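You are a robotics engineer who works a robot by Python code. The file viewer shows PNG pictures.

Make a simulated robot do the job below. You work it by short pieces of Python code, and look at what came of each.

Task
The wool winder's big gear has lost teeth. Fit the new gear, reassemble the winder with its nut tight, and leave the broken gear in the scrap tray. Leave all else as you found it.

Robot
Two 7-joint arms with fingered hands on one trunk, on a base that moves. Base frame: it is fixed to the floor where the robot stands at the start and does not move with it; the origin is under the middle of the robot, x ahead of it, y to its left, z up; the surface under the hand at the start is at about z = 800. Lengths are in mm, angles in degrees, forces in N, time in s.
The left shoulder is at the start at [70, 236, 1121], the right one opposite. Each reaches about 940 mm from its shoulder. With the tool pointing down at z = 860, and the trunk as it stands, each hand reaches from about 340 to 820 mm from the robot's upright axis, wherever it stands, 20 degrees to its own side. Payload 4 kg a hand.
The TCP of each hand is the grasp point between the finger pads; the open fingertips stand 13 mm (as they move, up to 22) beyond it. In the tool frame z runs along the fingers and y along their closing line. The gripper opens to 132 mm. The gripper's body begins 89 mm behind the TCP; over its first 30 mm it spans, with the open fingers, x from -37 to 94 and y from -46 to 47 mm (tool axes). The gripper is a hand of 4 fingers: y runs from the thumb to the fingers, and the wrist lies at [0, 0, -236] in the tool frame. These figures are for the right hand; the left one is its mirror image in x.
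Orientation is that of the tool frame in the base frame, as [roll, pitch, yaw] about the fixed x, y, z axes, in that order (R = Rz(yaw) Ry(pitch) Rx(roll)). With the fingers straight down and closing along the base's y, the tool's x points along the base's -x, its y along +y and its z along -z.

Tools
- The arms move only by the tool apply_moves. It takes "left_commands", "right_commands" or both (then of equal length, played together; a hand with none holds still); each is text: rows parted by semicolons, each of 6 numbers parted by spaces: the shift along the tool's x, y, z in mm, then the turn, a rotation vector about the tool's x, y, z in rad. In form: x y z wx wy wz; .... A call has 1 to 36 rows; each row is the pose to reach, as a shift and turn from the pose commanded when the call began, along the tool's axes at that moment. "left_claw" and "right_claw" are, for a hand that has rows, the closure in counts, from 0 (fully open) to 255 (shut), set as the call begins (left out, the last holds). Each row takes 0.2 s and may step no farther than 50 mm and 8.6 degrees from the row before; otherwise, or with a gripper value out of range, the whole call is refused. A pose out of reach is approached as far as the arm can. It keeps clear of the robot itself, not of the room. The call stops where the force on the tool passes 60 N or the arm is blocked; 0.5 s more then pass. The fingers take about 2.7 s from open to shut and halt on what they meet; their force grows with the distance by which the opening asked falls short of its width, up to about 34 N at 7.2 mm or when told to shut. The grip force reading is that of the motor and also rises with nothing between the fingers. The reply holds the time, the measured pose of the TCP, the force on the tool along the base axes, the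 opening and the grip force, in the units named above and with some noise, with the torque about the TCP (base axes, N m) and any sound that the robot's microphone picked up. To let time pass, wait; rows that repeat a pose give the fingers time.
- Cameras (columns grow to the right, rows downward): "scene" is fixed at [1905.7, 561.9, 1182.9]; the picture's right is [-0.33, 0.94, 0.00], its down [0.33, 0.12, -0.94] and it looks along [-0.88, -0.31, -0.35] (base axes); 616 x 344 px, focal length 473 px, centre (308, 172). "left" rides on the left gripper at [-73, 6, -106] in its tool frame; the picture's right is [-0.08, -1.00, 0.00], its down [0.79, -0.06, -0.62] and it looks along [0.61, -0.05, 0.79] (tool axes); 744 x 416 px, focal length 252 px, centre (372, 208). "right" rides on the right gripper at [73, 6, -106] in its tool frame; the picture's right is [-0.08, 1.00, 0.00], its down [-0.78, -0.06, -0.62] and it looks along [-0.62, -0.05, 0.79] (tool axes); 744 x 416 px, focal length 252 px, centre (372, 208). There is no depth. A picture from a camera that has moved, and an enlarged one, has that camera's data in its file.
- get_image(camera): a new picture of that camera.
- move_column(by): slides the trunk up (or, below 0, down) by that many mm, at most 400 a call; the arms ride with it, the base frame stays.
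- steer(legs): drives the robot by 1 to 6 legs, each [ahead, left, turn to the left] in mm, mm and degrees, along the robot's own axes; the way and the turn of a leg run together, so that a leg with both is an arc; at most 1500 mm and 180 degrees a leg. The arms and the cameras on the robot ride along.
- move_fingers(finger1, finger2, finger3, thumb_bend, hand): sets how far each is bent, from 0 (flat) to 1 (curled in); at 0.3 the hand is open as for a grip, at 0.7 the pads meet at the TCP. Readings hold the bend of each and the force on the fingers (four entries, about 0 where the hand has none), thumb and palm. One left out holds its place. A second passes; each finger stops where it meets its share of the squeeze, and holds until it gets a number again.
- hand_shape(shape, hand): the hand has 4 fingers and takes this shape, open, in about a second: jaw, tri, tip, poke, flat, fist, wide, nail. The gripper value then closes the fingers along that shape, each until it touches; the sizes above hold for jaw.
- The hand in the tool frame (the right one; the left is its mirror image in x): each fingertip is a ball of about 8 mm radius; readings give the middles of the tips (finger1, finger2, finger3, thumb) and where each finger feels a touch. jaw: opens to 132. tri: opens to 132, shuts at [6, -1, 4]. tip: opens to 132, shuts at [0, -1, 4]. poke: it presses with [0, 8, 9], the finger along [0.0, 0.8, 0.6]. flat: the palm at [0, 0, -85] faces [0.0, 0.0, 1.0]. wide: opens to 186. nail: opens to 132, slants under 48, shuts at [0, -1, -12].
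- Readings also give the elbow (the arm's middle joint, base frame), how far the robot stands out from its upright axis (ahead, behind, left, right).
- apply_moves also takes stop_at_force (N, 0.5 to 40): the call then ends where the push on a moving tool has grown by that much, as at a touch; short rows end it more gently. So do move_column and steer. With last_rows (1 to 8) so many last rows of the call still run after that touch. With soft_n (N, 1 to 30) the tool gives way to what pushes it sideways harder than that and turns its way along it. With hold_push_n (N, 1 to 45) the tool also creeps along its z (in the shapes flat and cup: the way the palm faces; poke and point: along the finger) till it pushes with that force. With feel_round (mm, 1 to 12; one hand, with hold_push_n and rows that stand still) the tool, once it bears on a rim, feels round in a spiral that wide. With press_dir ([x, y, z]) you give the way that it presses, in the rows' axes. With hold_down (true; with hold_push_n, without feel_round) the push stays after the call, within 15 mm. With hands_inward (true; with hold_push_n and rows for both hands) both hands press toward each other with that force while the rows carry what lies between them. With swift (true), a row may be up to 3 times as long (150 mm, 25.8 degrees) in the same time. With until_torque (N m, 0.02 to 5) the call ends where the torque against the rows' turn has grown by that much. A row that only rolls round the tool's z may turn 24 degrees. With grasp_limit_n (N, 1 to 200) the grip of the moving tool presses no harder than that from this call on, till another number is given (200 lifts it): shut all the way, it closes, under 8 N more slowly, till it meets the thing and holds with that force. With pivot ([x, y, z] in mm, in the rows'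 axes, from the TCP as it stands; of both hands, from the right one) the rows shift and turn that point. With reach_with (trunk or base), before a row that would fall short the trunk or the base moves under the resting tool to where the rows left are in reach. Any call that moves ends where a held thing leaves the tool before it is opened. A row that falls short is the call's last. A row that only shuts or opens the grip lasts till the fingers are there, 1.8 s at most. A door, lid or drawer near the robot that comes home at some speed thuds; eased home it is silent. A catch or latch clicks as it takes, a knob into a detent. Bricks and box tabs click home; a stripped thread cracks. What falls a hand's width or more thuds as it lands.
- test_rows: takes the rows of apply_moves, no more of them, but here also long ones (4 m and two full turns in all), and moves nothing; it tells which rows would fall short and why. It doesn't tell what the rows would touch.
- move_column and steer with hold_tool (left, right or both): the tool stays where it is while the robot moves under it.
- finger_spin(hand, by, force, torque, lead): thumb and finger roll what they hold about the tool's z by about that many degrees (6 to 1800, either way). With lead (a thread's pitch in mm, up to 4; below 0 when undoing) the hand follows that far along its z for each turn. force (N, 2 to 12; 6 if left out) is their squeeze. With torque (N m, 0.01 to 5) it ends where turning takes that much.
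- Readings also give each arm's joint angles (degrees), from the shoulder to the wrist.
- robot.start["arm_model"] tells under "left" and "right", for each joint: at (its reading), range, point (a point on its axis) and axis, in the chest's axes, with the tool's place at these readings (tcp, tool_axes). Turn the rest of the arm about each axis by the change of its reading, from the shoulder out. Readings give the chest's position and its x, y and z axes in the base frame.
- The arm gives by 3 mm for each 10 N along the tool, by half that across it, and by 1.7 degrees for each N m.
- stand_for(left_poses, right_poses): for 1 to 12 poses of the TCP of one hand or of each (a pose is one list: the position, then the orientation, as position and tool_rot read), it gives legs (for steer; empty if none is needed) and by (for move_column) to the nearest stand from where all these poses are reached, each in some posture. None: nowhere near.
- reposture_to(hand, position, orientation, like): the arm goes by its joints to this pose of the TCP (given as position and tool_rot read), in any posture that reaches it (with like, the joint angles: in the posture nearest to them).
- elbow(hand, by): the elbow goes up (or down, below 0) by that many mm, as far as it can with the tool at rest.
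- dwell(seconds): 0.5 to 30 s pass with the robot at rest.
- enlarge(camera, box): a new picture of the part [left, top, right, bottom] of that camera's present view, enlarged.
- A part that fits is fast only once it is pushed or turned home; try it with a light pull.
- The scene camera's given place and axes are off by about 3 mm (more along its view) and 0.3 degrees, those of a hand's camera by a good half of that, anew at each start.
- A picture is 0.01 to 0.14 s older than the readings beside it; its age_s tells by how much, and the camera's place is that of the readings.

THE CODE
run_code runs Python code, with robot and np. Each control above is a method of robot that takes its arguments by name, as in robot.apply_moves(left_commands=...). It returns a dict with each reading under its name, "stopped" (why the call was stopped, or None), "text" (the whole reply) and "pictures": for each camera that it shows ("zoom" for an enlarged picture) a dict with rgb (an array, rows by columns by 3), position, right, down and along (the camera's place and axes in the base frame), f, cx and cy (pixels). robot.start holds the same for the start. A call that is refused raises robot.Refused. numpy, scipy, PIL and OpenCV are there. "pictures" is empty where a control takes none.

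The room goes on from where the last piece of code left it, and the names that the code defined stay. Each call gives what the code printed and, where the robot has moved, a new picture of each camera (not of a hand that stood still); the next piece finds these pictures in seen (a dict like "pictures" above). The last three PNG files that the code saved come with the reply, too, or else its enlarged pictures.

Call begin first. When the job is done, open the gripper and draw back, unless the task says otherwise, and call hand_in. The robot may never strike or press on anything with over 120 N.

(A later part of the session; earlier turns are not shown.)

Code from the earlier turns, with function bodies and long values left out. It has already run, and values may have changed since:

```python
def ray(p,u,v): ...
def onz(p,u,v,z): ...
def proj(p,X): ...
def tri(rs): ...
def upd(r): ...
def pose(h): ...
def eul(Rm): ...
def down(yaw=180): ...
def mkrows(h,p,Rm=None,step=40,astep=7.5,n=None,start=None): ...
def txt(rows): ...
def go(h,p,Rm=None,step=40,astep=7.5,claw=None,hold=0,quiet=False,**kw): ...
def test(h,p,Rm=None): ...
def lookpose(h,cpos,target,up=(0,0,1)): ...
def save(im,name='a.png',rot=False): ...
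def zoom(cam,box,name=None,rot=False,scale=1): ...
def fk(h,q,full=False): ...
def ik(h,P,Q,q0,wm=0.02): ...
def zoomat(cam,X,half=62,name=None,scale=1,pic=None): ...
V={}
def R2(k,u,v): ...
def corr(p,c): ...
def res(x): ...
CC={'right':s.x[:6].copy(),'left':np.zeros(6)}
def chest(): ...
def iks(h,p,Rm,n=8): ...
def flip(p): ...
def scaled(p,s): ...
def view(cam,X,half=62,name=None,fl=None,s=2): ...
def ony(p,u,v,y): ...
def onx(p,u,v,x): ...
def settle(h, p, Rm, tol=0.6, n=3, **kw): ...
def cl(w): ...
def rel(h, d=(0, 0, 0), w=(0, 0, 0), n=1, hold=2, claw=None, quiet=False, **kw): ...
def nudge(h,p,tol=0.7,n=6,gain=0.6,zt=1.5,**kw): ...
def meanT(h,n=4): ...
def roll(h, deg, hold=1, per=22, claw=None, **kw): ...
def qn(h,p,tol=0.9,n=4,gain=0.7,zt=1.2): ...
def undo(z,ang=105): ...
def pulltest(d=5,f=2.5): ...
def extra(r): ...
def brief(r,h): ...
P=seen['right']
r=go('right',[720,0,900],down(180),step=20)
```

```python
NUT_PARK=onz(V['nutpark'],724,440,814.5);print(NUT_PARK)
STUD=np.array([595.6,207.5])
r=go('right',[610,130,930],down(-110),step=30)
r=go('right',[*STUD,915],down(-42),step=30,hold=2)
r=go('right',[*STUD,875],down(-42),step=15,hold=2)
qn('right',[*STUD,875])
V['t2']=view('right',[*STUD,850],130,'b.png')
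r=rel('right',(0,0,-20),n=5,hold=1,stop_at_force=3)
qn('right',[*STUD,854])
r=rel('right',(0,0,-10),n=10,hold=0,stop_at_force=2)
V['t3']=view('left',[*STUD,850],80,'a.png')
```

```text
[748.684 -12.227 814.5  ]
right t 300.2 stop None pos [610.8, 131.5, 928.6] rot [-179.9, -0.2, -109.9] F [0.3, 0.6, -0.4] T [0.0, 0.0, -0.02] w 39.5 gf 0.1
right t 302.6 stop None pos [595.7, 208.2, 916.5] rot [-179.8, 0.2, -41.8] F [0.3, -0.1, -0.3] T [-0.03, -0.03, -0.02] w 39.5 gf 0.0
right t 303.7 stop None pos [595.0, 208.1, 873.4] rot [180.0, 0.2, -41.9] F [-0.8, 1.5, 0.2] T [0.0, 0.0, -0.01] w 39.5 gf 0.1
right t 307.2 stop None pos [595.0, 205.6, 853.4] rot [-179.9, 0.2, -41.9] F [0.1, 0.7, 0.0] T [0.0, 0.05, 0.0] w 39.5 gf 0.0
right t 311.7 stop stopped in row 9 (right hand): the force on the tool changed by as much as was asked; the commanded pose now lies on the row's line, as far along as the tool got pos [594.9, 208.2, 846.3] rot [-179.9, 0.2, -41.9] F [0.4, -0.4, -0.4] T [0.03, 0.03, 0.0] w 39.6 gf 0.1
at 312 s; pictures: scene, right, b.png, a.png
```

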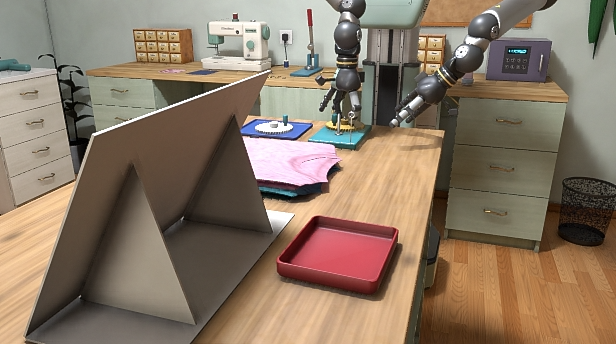

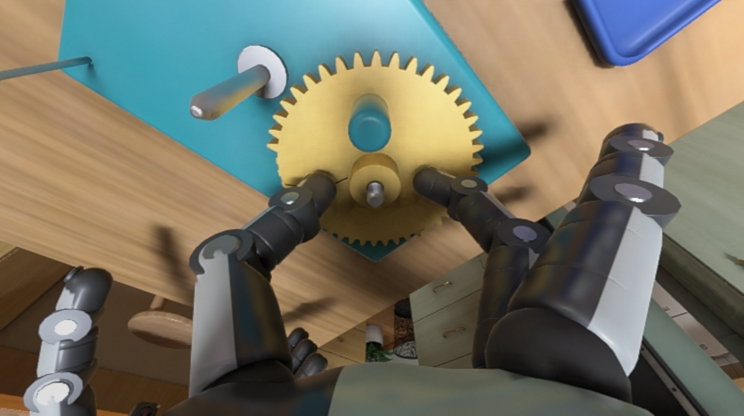

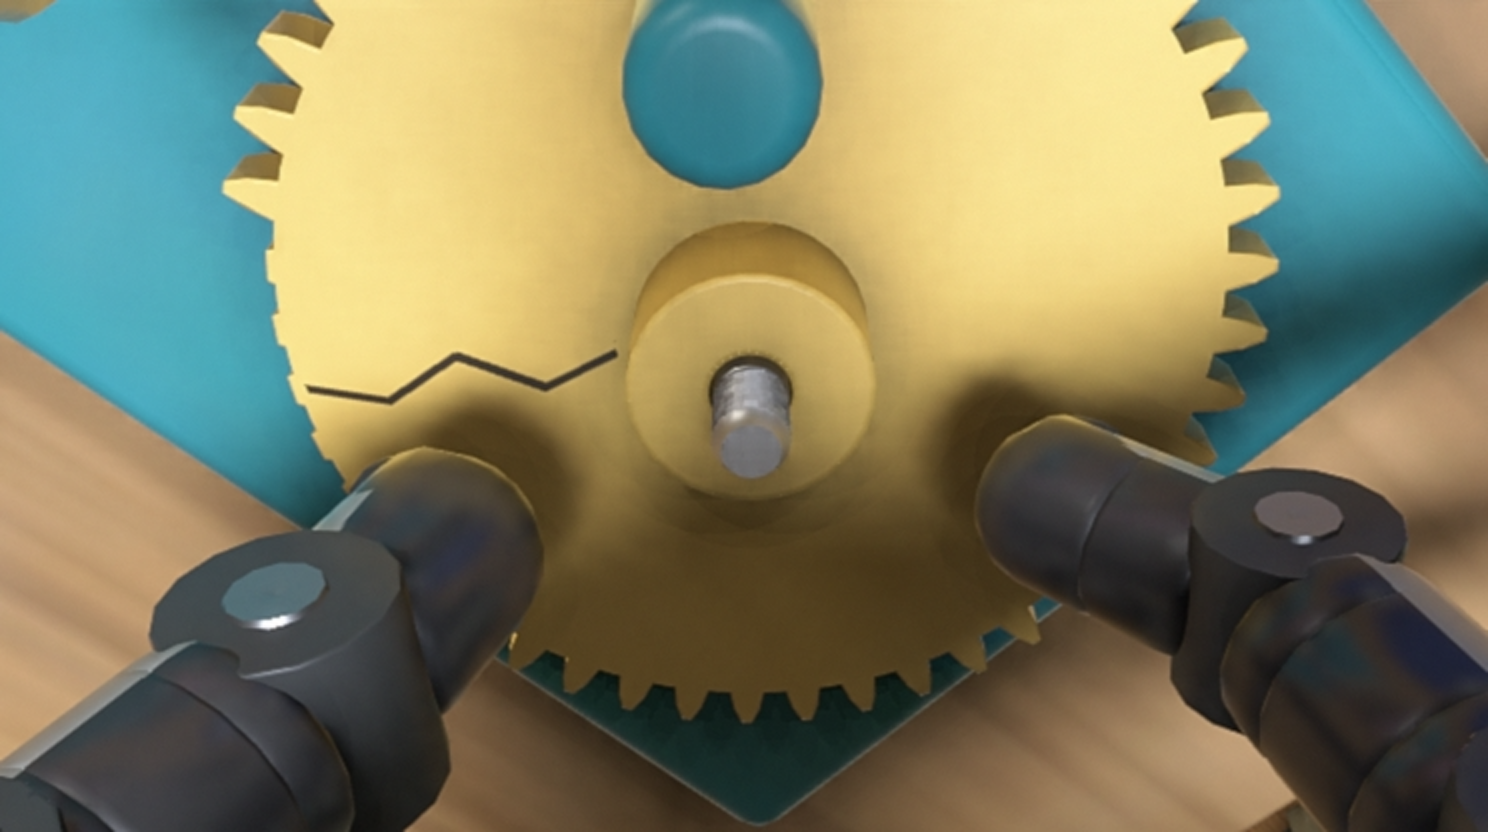

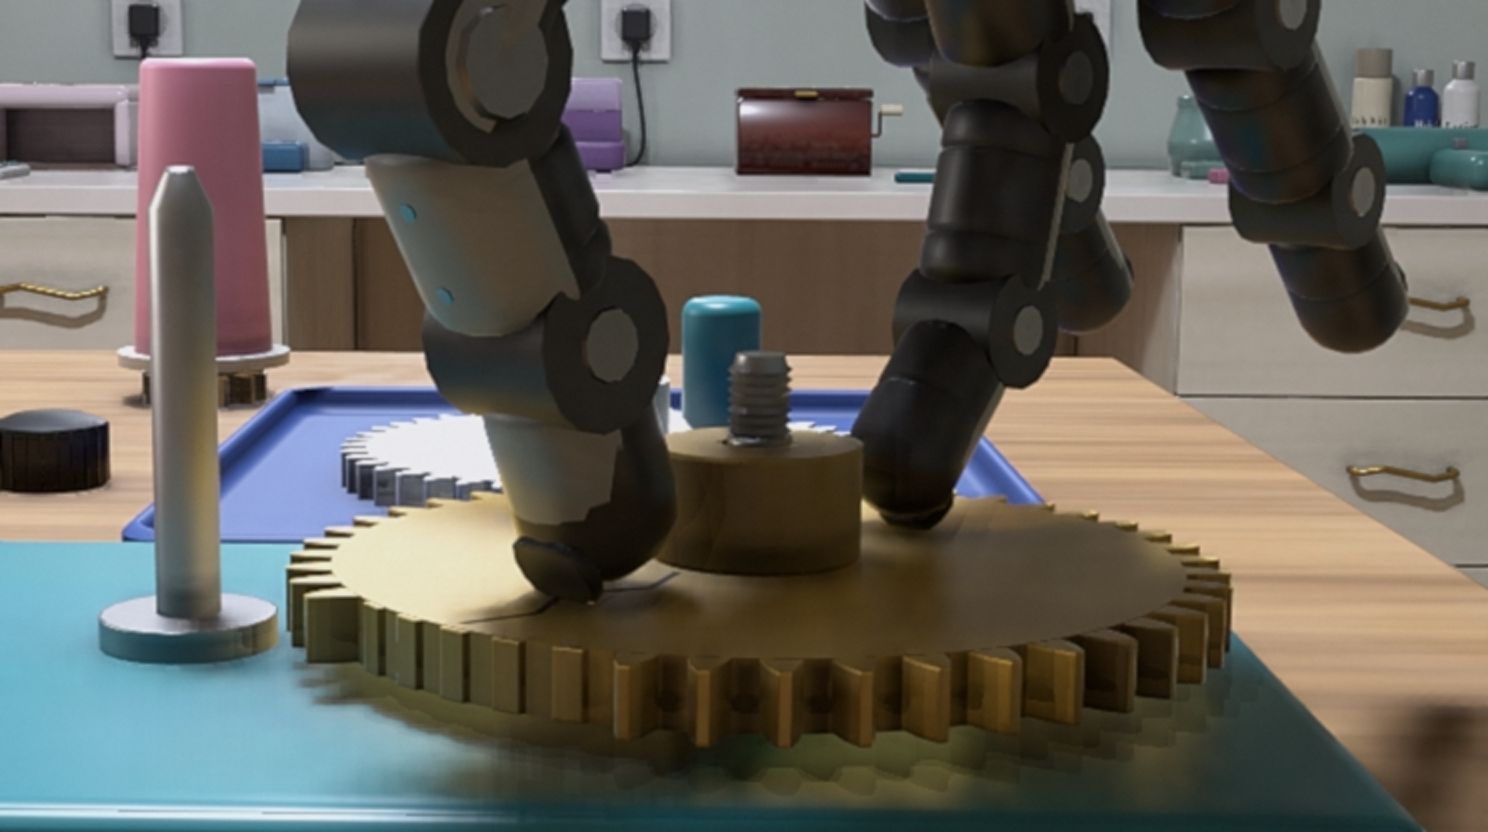

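```python
print(onz(V['t2'],750,451,857),onz(V['t2'],750,387,846))
r=rel('right',(0.4,-0.4,0.3),hold=1)
r=rel('right',claw=255,hold=10,grasp_limit_n=14)
print(r.get('right_mean force'),r['right_finger forces'],r['right_fingertips'],r.get('right_touch'))
r=rel('right',(0,0,12),n=8,stop_at_force=7)
print(r.get('right_mean force'),r['right_finger forces'],r['right_fingertips'],r.get('right_touch'))
V['t3']=view('left',[*STUD,850],80,'a.png')
```

```text
[595.056 208.196 857.   ] [595.88  207.294 846.   ]
right t 312.2 stop None pos [595.3, 208.5, 846.4] rot [-179.9, 0.2, -41.9] F [1.0, -0.3, -0.4] T [-0.02, -0.02, 0.02] w 39.6 gf 0.1
right t 315.2 stop None pos [594.9, 208.2, 846.6] rot [-179.9, 0.2, -41.9] F [-1.8, 0.8, 0.0] T [-0.01, 0.0, -0.02] w 22.6 gf 6.5
[-0.8, 0.38, -0.05] [0.0, 5.5, 0.0, 0.0, 5.0, 0.1] [[23.1, 86.9, 0.0], [-0.3, 18.8, 6.0], [-23.7, 84.2, 2.2], [0.9, -20.0, 3.2]] [None, [2.4, 13.8, 5.6], None, [0.1, -12.5, 2.8]]
right t 317.4 stop None pos [594.8, 209.2, 858.4] rot [-179.9, 0.3, -41.8] F [-3.4, 2.3, -1.7] T [0.01, 0.04, 0.01] w 21.0 gf 13.9
[-2.09, 2.43, -2.26] [0.0, 11.6, 0.0, 0.0, 12.2, 0.0] [[23.1, 86.9, 0.0], [-0.3, 18.8, 6.0], [-23.7, 83.5, 0.9], [-0.5, -18.3, 2.6]] [None, [1.3, 14.7, 4.9], None, [2.2, -13.4, 2.7]]
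at 317 s; pictures: scene, right, a.png
```

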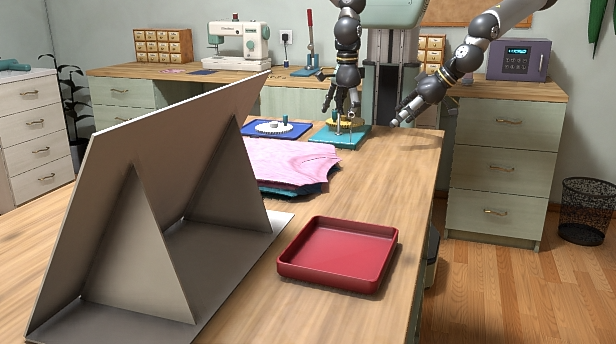

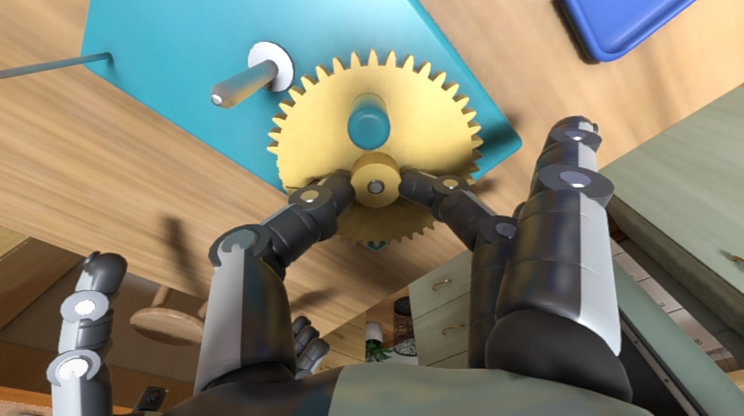

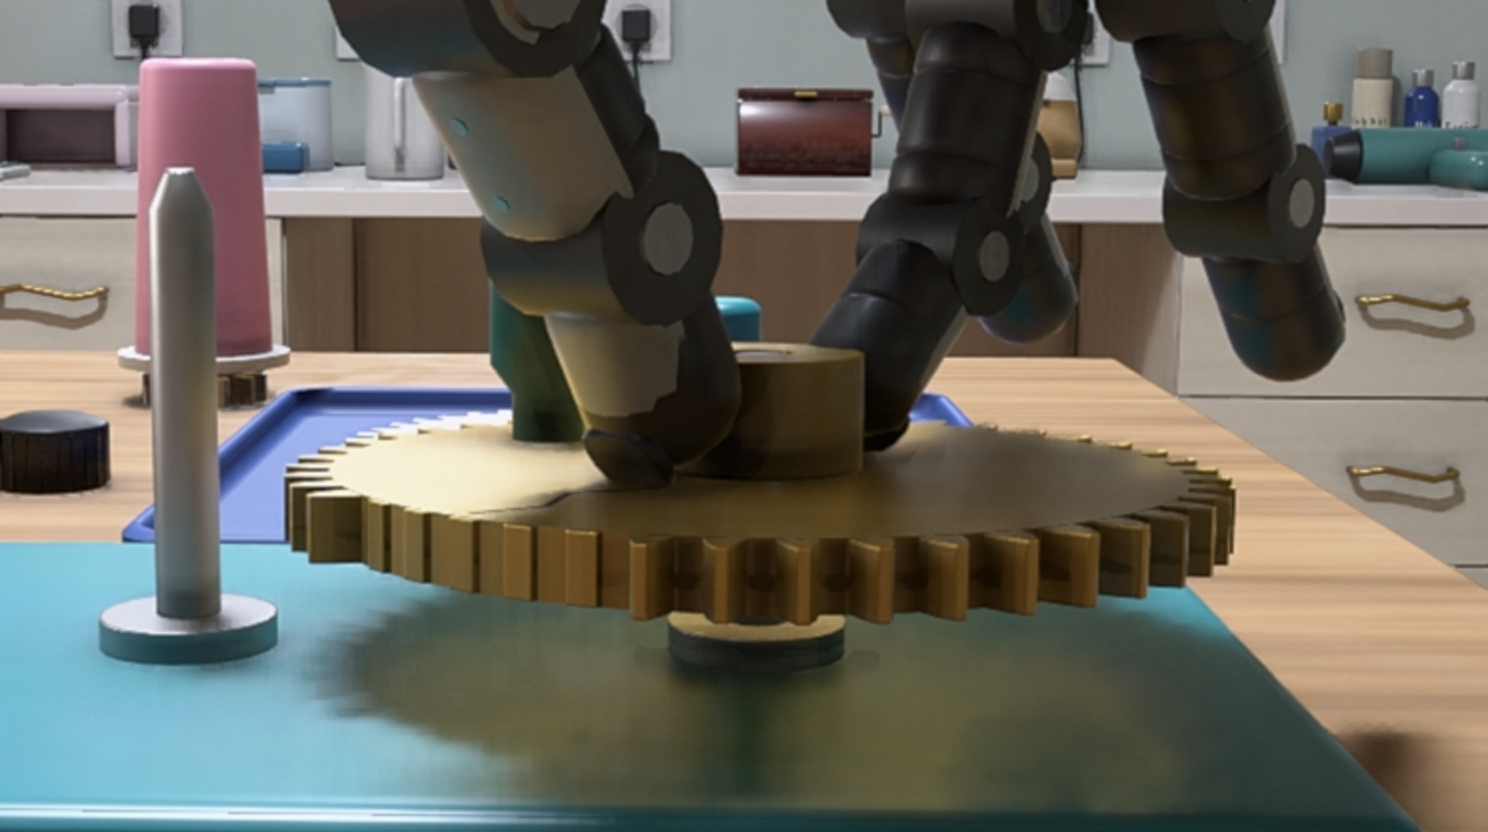

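```python
r=rel('right',(0,0,26),n=13,stop_at_force=7)
print(r.get('right_mean force'),r['right_finger forces'],r['right_fingertips'],r.get('right_touch'))
V['t3']=view('left',[*STUD,860],90,'a.png')
V['t2']=view('right',[*STUD,880],130,'b.png')
```

```text
right t 320.9 stop None pos [595.1, 207.9, 883.9] rot [-179.9, 0.2, -41.9] F [0.5, 0.8, -1.1] T [0.0, 0.02, 0.03] w 21.5 gf 14.1
[0.16, -0.09, -0.79] [0.0, 8.6, 0.1, 0.0, 8.8, 0.0] [[23.6, 79.7, 4.4], [-0.2, 17.7, 5.2], [-22.8, 88.0, -0.9], [-0.5, -18.3, 2.6]] [None, [1.7, 12.8, 4.7], None, [1.5, -12.6, 3.7]]
at 321 s; pictures: scene, right, a.png, b.png
```

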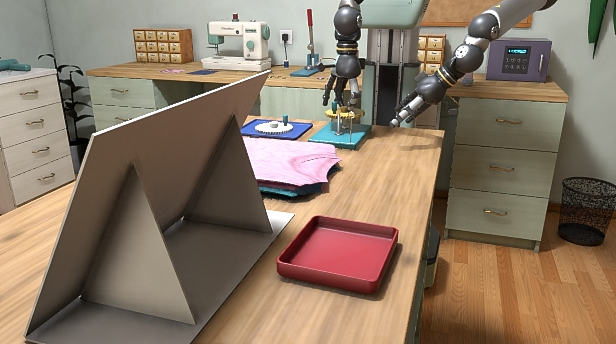

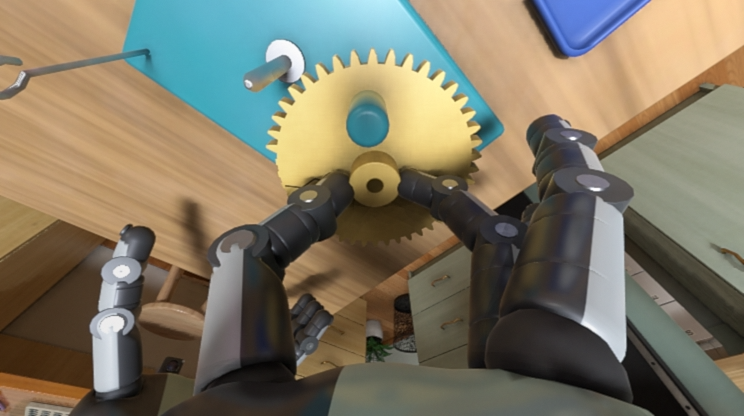

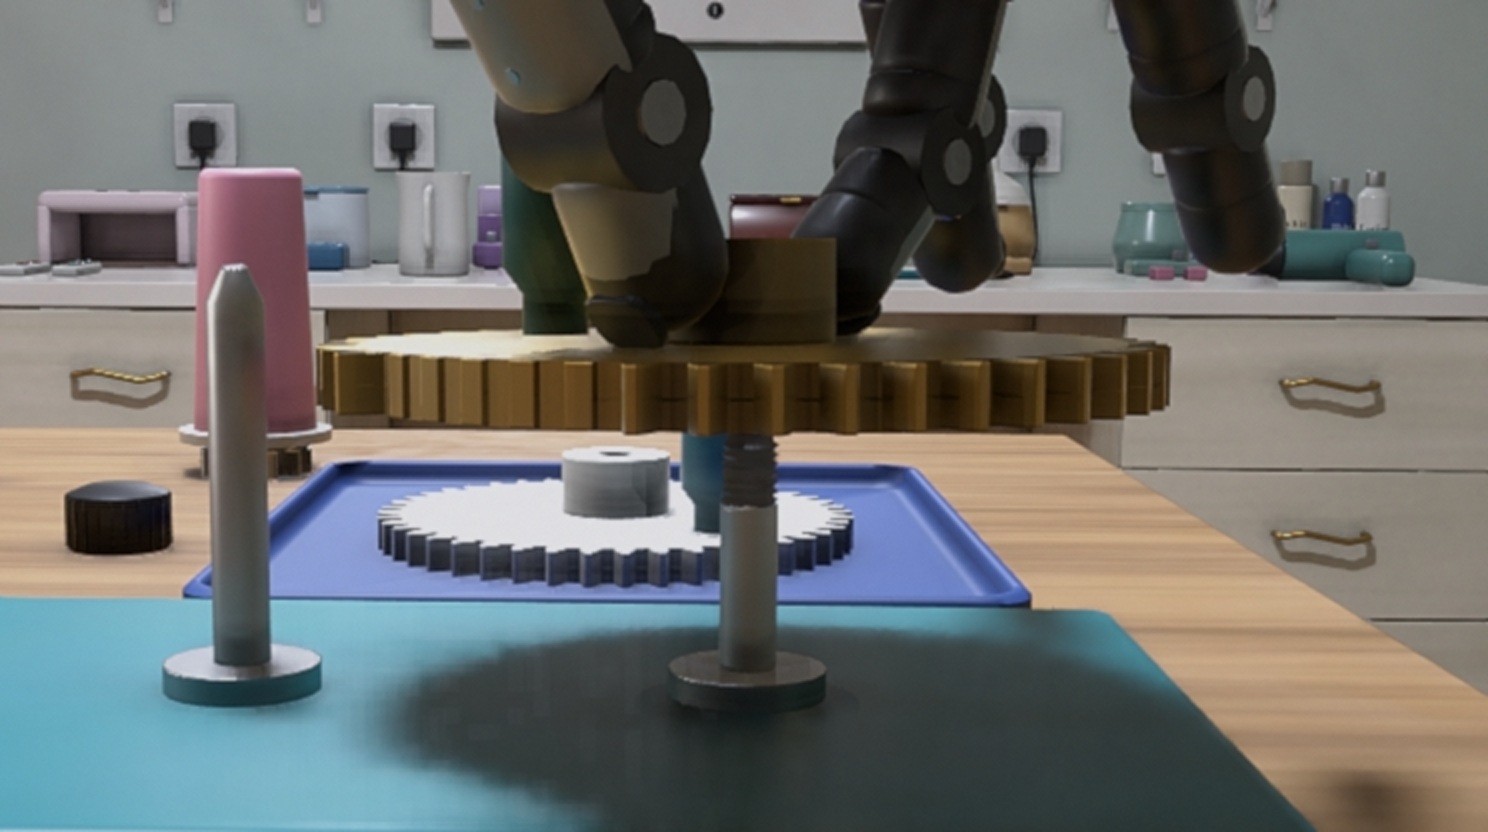

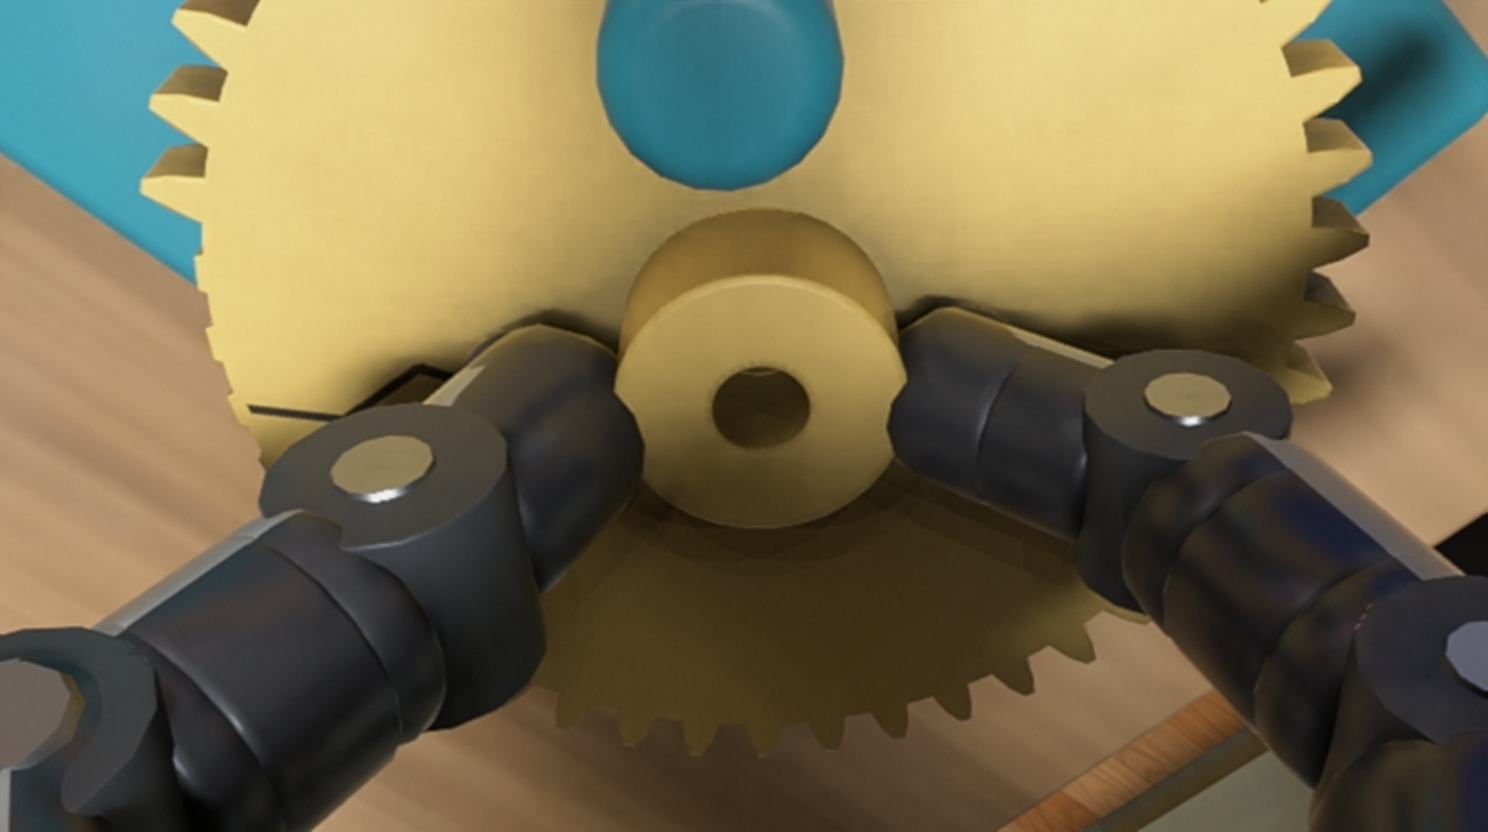

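```python
r=rel('right',(0,0,40),n=5)
r=go('right',[575,-180,925],down(-90),step=22,hold=2)
print(r['right_finger forces'])
r=go('right',[575,-180,842],down(-90),step=12,hold=2)
print(r['right_finger forces'])
```

```text
right t 322.7 stop None pos [594.3, 207.8, 924.2] rot [180.0, 0.2, -41.9] F [0.6, -0.5, 0.1] T [-0.02, 0.0, 0.01] w 21.0 gf 13.9
right t 327.4 stop None pos [574.7, -179.4, 927.3] rot [179.8, -0.2, -90.1] F [0.2, 0.1, -1.2] T [0.0, 0.0, 0.02] w 20.9 gf 14.0
[0.0, 11.2, 0.1, 0.1, 11.4, 0.0]
right t 329.5 stop None pos [573.6, -180.0, 840.9] rot [-179.7, -0.1, -90.2] F [0.1, 0.3, -1.1] T [0.02, 0.0, -0.02] w 20.9 gf 14.0
[0.0, 11.3, 0.1, 0.1, 11.4, 0.0]
at 330 s; pictures: scene, right
```

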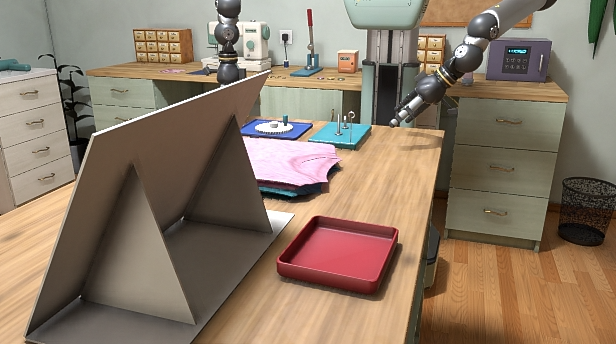

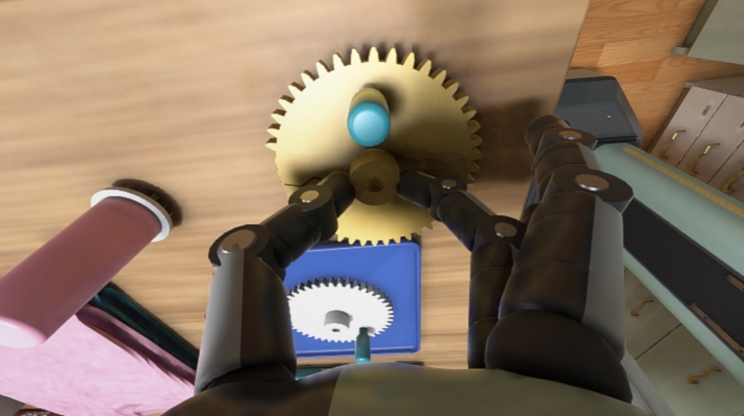

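```python
r=rel('right',(0,0,-24),n=20,hold=0,stop_at_force=2)
OLD_PARK=pose('right')[0].copy()
r=rel('right',claw=cl(40),hold=5)
r=rel('right',(0,0,35),n=5)
V['oldpark']=view('right',[*OLD_PARK[:2],822],130,'c.png')
r=rel('right',(0,0,60),n=3)
NG=np.array([625.7,-7.2]);yawN=np.degrees(np.arctan2(19.94+7.17,600.98-625.66));print(yawN)
r=go('right',[610,-60,920],down(180),step=30)
r=go('right',[*NG,900],down(yawN),step=30,hold=2);print(r['right_joint angles'])
r=go('right',[*NG,865],down(yawN),step=12,hold=2)
V['t2']=view('right',[*NG,825],130,'b.png')
V['t3']=view('left',[*NG,830],62,'a.png')
```

```text
right t 333.6 stop stopped in row 18 (right hand): the force on the tool changed by as much as was asked; the commanded pose now lies on the row's line, as far along as the tool got pos [574.0, -180.0, 822.4] rot [-179.8, -0.1, -90.2] F [-0.2, 0.2, 0.3] T [-0.03, 0.05, -0.01] w 20.9 gf 14.1
right t 336.2 stop None pos [574.0, -180.2, 822.7] rot [-179.8, -0.1, -90.3] F [0.2, 0.0, 0.9] T [0.0, 0.02, 0.02] w 41.1 gf 0.0
right t 337.9 stop None pos [575.0, -179.8, 858.0] rot [-179.7, -0.1, -90.2] F [-0.4, -0.5, 0.2] T [-0.01, -0.01, 0.0] w 41.2 gf 0.0
right t 339.0 stop None pos [575.4, -179.6, 916.5] rot [-179.7, -0.1, -90.3] F [0.6, -0.7, -0.4] T [-0.02, 0.01, 0.02] w 41.4 gf 0.0
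132.3136376174712
right t 341.9 stop None pos [610.9, -60.8, 922.0] rot [179.6, 0.1, 179.9] F [-0.2, -0.7, -0.3] T [0.02, 0.01, 0.01] w 41.4 gf 0.1
right t 344.0 stop None pos [623.1, -5.8, 898.4] rot [-179.6, 0.1, 132.4] F [-0.3, -0.2, -0.4] T [0.01, -0.02, -0.02] w 41.4 gf 0.0
[100.1, 31.1, -115.0, 84.4, -71.4, 10.3, 100.5]
right t 345.1 stop None pos [625.3, -7.4, 865.9] rot [-179.9, 0.2, 132.4] F [0.2, -0.1, 0.3] T [0.02, -0.02, -0.03] w 41.4 gf 0.1
at 345 s; pictures: scene, right, c.png, b.png, a.png
```

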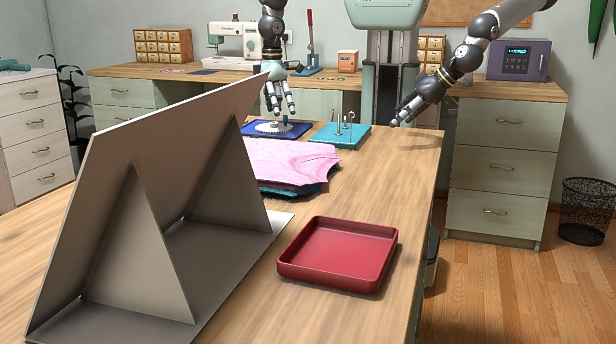

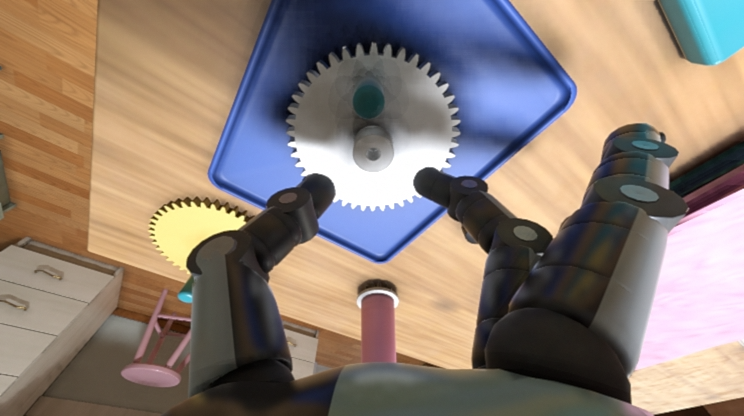

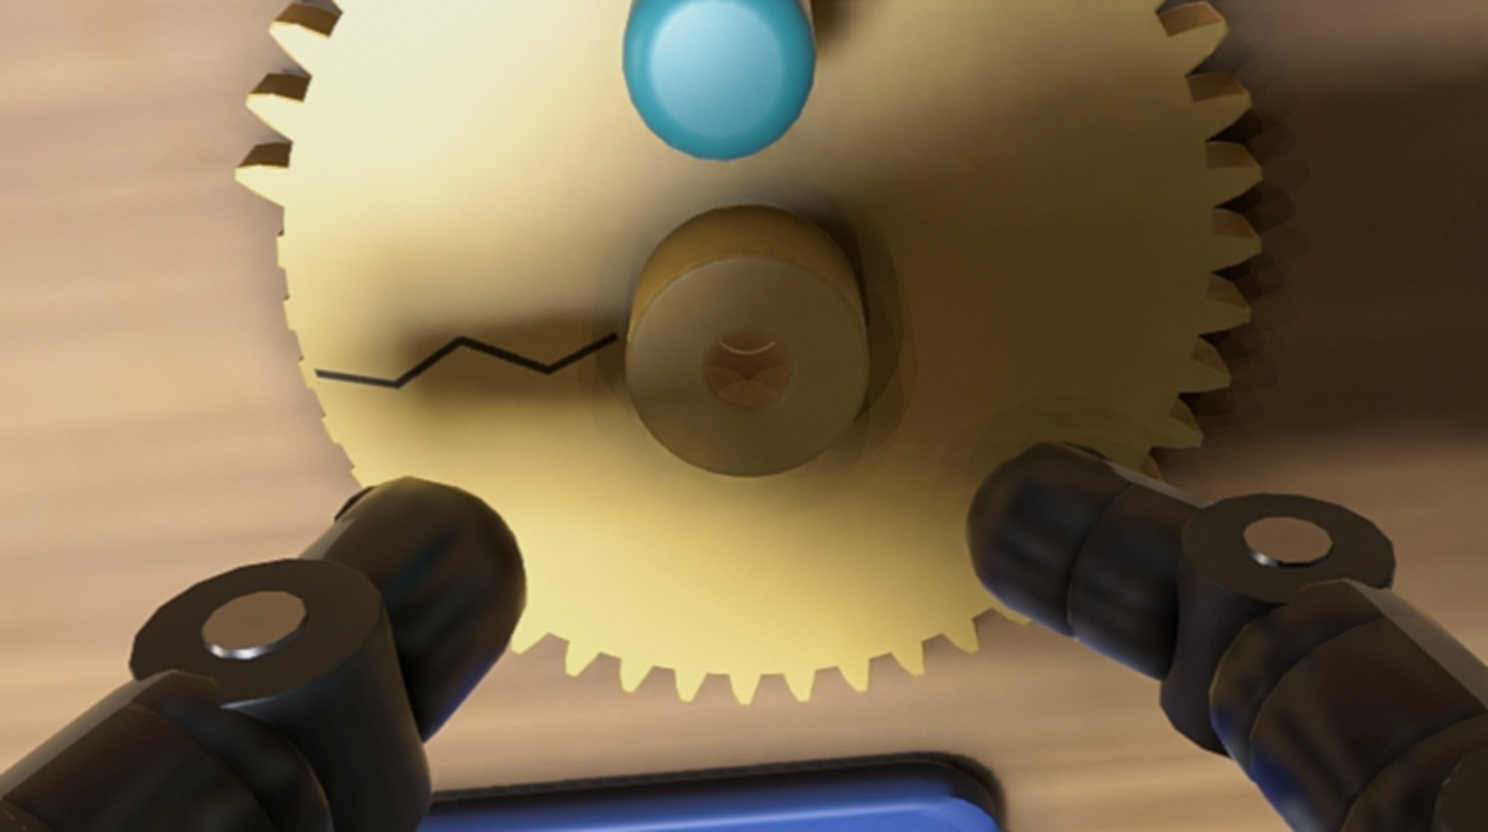

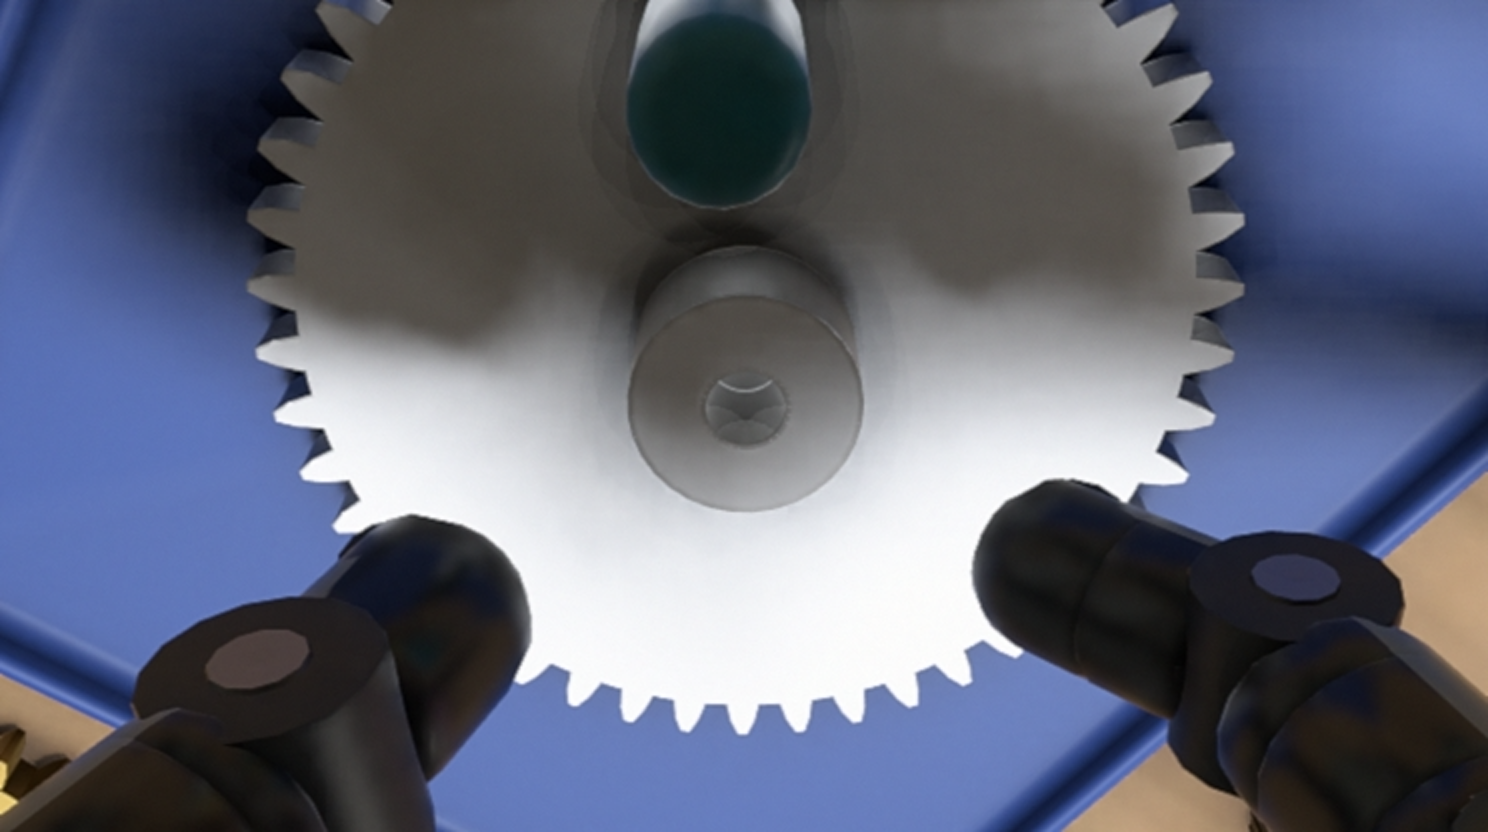

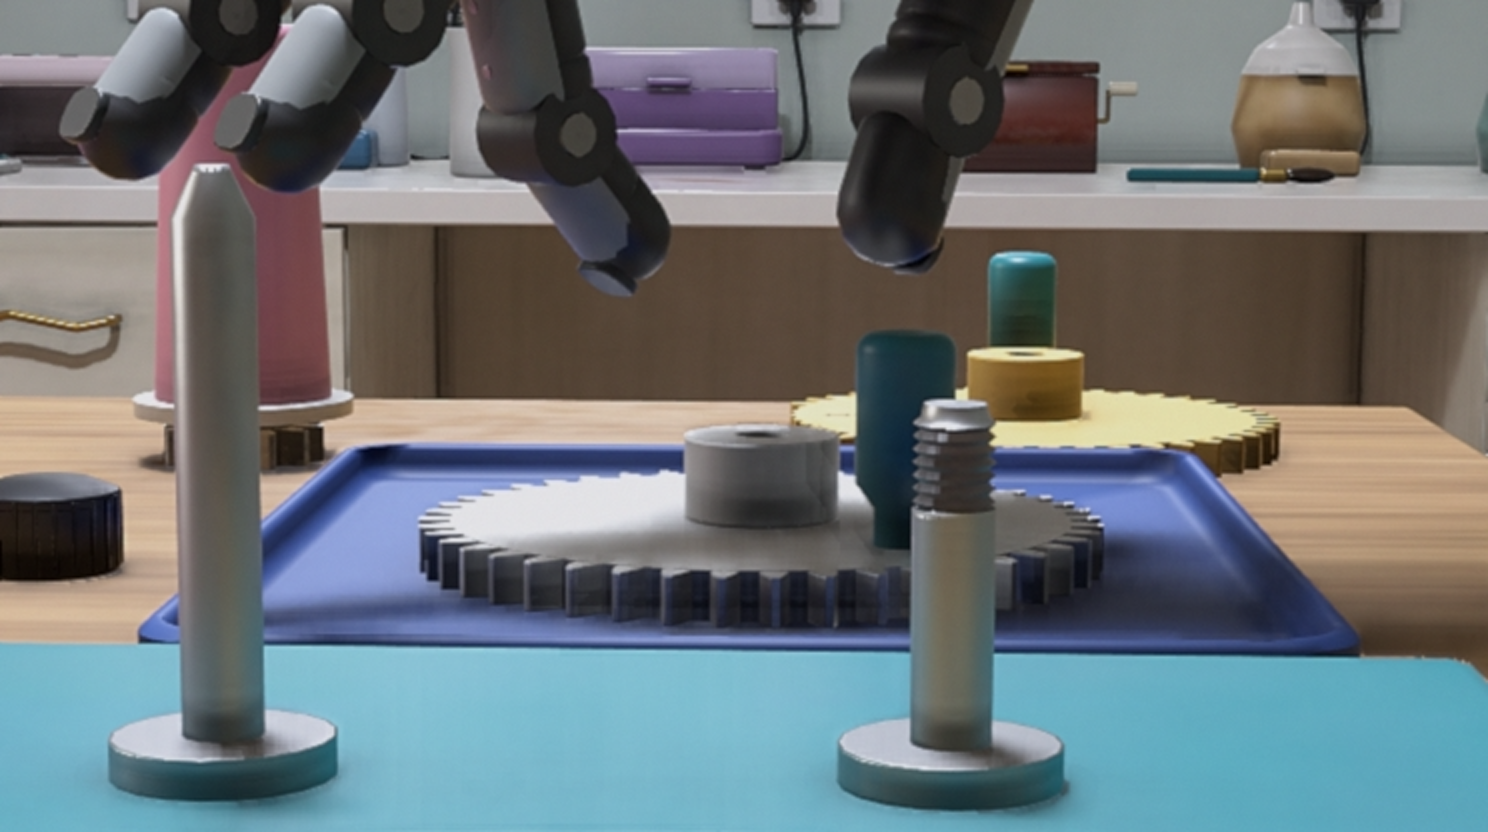

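```python
print(tri([ray(V['t2'],746,408),ray(V['G1'],700,447),ray(V['t3'],761,433)]),onz(V['t2'],746,408,825),onz(V['t2'],719,108,844))
NG=onz(V['t2'],746,408,825)[:2]
r=go('right',[*NG,834],down(yawN),step=8,hold=1,stop_at_force=3)
qn('right',[*NG,831],tol=0.6,n=6)
r=rel('right',(0,0,-10),n=10,hold=0,stop_at_force=2)
V['t2']=view('right',[*NG,825],130,'b.png')
```

```text
(array([623.905,  -6.832, 827.431]), [0.5341338021500811, 0.8388543581663039, 1.2686507492339727]) [625.137  -7.543 825.   ] [600.259  20.484 844.   ]
right t 346.8 stop None pos [626.6, -8.5, 833.2] rot [179.9, -0.2, 132.5] F [-0.7, 0.2, -0.2] T [0.0, 0.0, -0.01] w 41.4 gf 0.0
right t 352.5 stop stopped in row 7 (right hand): the force on the tool changed by as much as was asked; the commanded pose now lies on the row's line, as far along as the tool got pos [624.5, -6.9, 827.6] rot [179.9, -0.2, 132.4] F [0.6, 0.5, 0.7] T [-0.02, 0.05, 0.05] w 39.5 gf 0.0
at 352 s; pictures: scene, right, b.png
```

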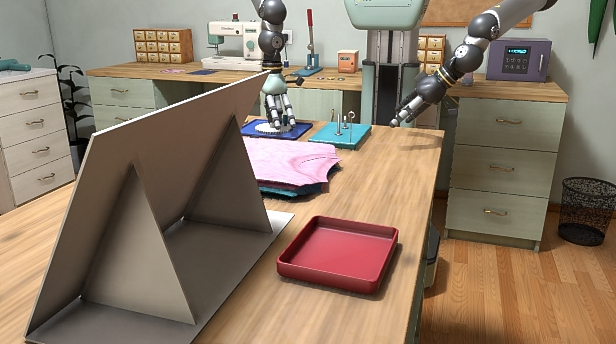

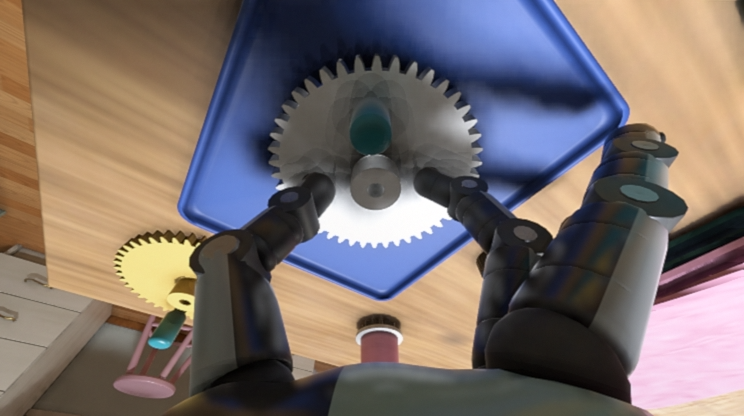

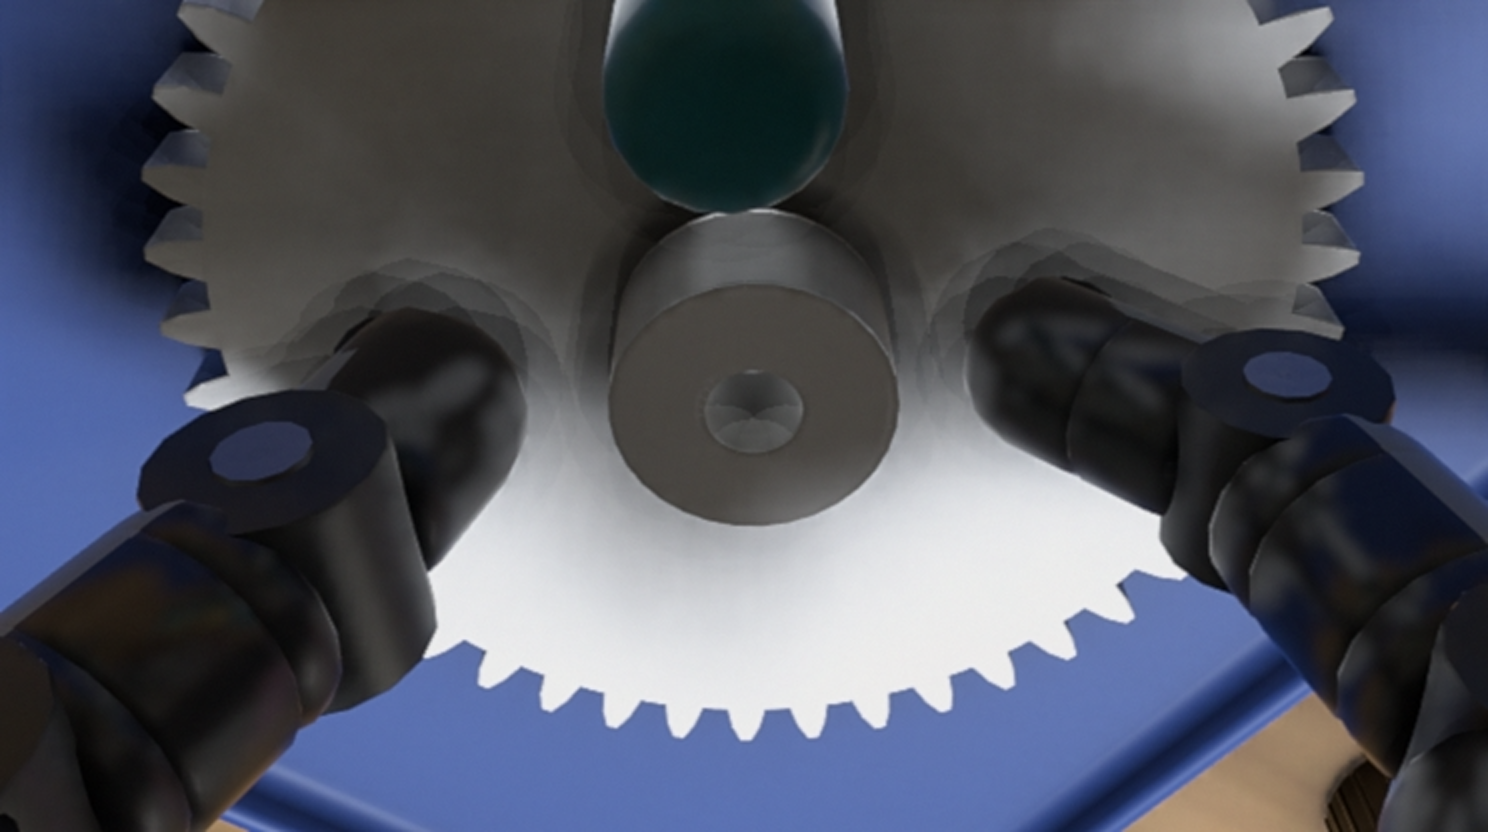

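```python
def intool(X,h='right'):
    p,Rm=pose(h);return Rm.T@(np.array(X)-p)
X=onz(V['t2'],754,411,827.3);print(X,intool(X))
r=rel('right',claw=255,hold=12,grasp_limit_n=14)
print(r.get('right_mean force'),r['right_finger forces'],r['right_fingertips'],r.get('right_touch'))
r=rel('right',(0,0,20),n=8)
print(r.get('right_mean force'),r['right_finger forces'],r['right_fingertips'],r.get('right_touch'))
V['t2']=view('right',pose('right')[0],130,'b.png')
V['t3']=view('left',pose('right')[0],62,'a.png')
```

```text
[624.45   -6.699 827.3  ] [0.181 0.098 0.301]
right t 356.2 stop None pos [624.5, -7.0, 827.3] rot [179.8, -0.3, 132.4] F [0.4, -1.0, 0.5] T [-0.02, 0.0, 0.01] w 22.8 gf 13.7
[-0.22, -0.32, 0.76] [0.0, 12.1, 0.0, 0.0, 13.8, 0.0] [[23.3, 77.0, 3.4], [1.2, 19.1, 5.8], [-23.0, 76.7, 4.5], [0.4, -19.2, 2.8]] [None, [0.0, 13.7, 4.5], None, [0.0, -12.4, 5.2]]
right t 358.3 stop None pos [624.5, -6.5, 845.0] rot [179.8, -0.3, 132.4] F [0.3, 0.4, -1.4] T [-0.01, -0.01, -0.03] w 22.8 gf 13.7
[0.09, 0.52, -1.02] [0.0, 12.2, 0.1, 0.0, 12.9, 0.0] [[23.3, 77.0, 3.4], [1.2, 19.1, 5.8], [-23.0, 76.7, 4.5], [0.4, -19.2, 2.8]] [None, [0.5, 13.7, 5.3], None, [0.0, -13.0, 4.2]]
at 358 s; pictures: scene, right, b.png, a.png
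```

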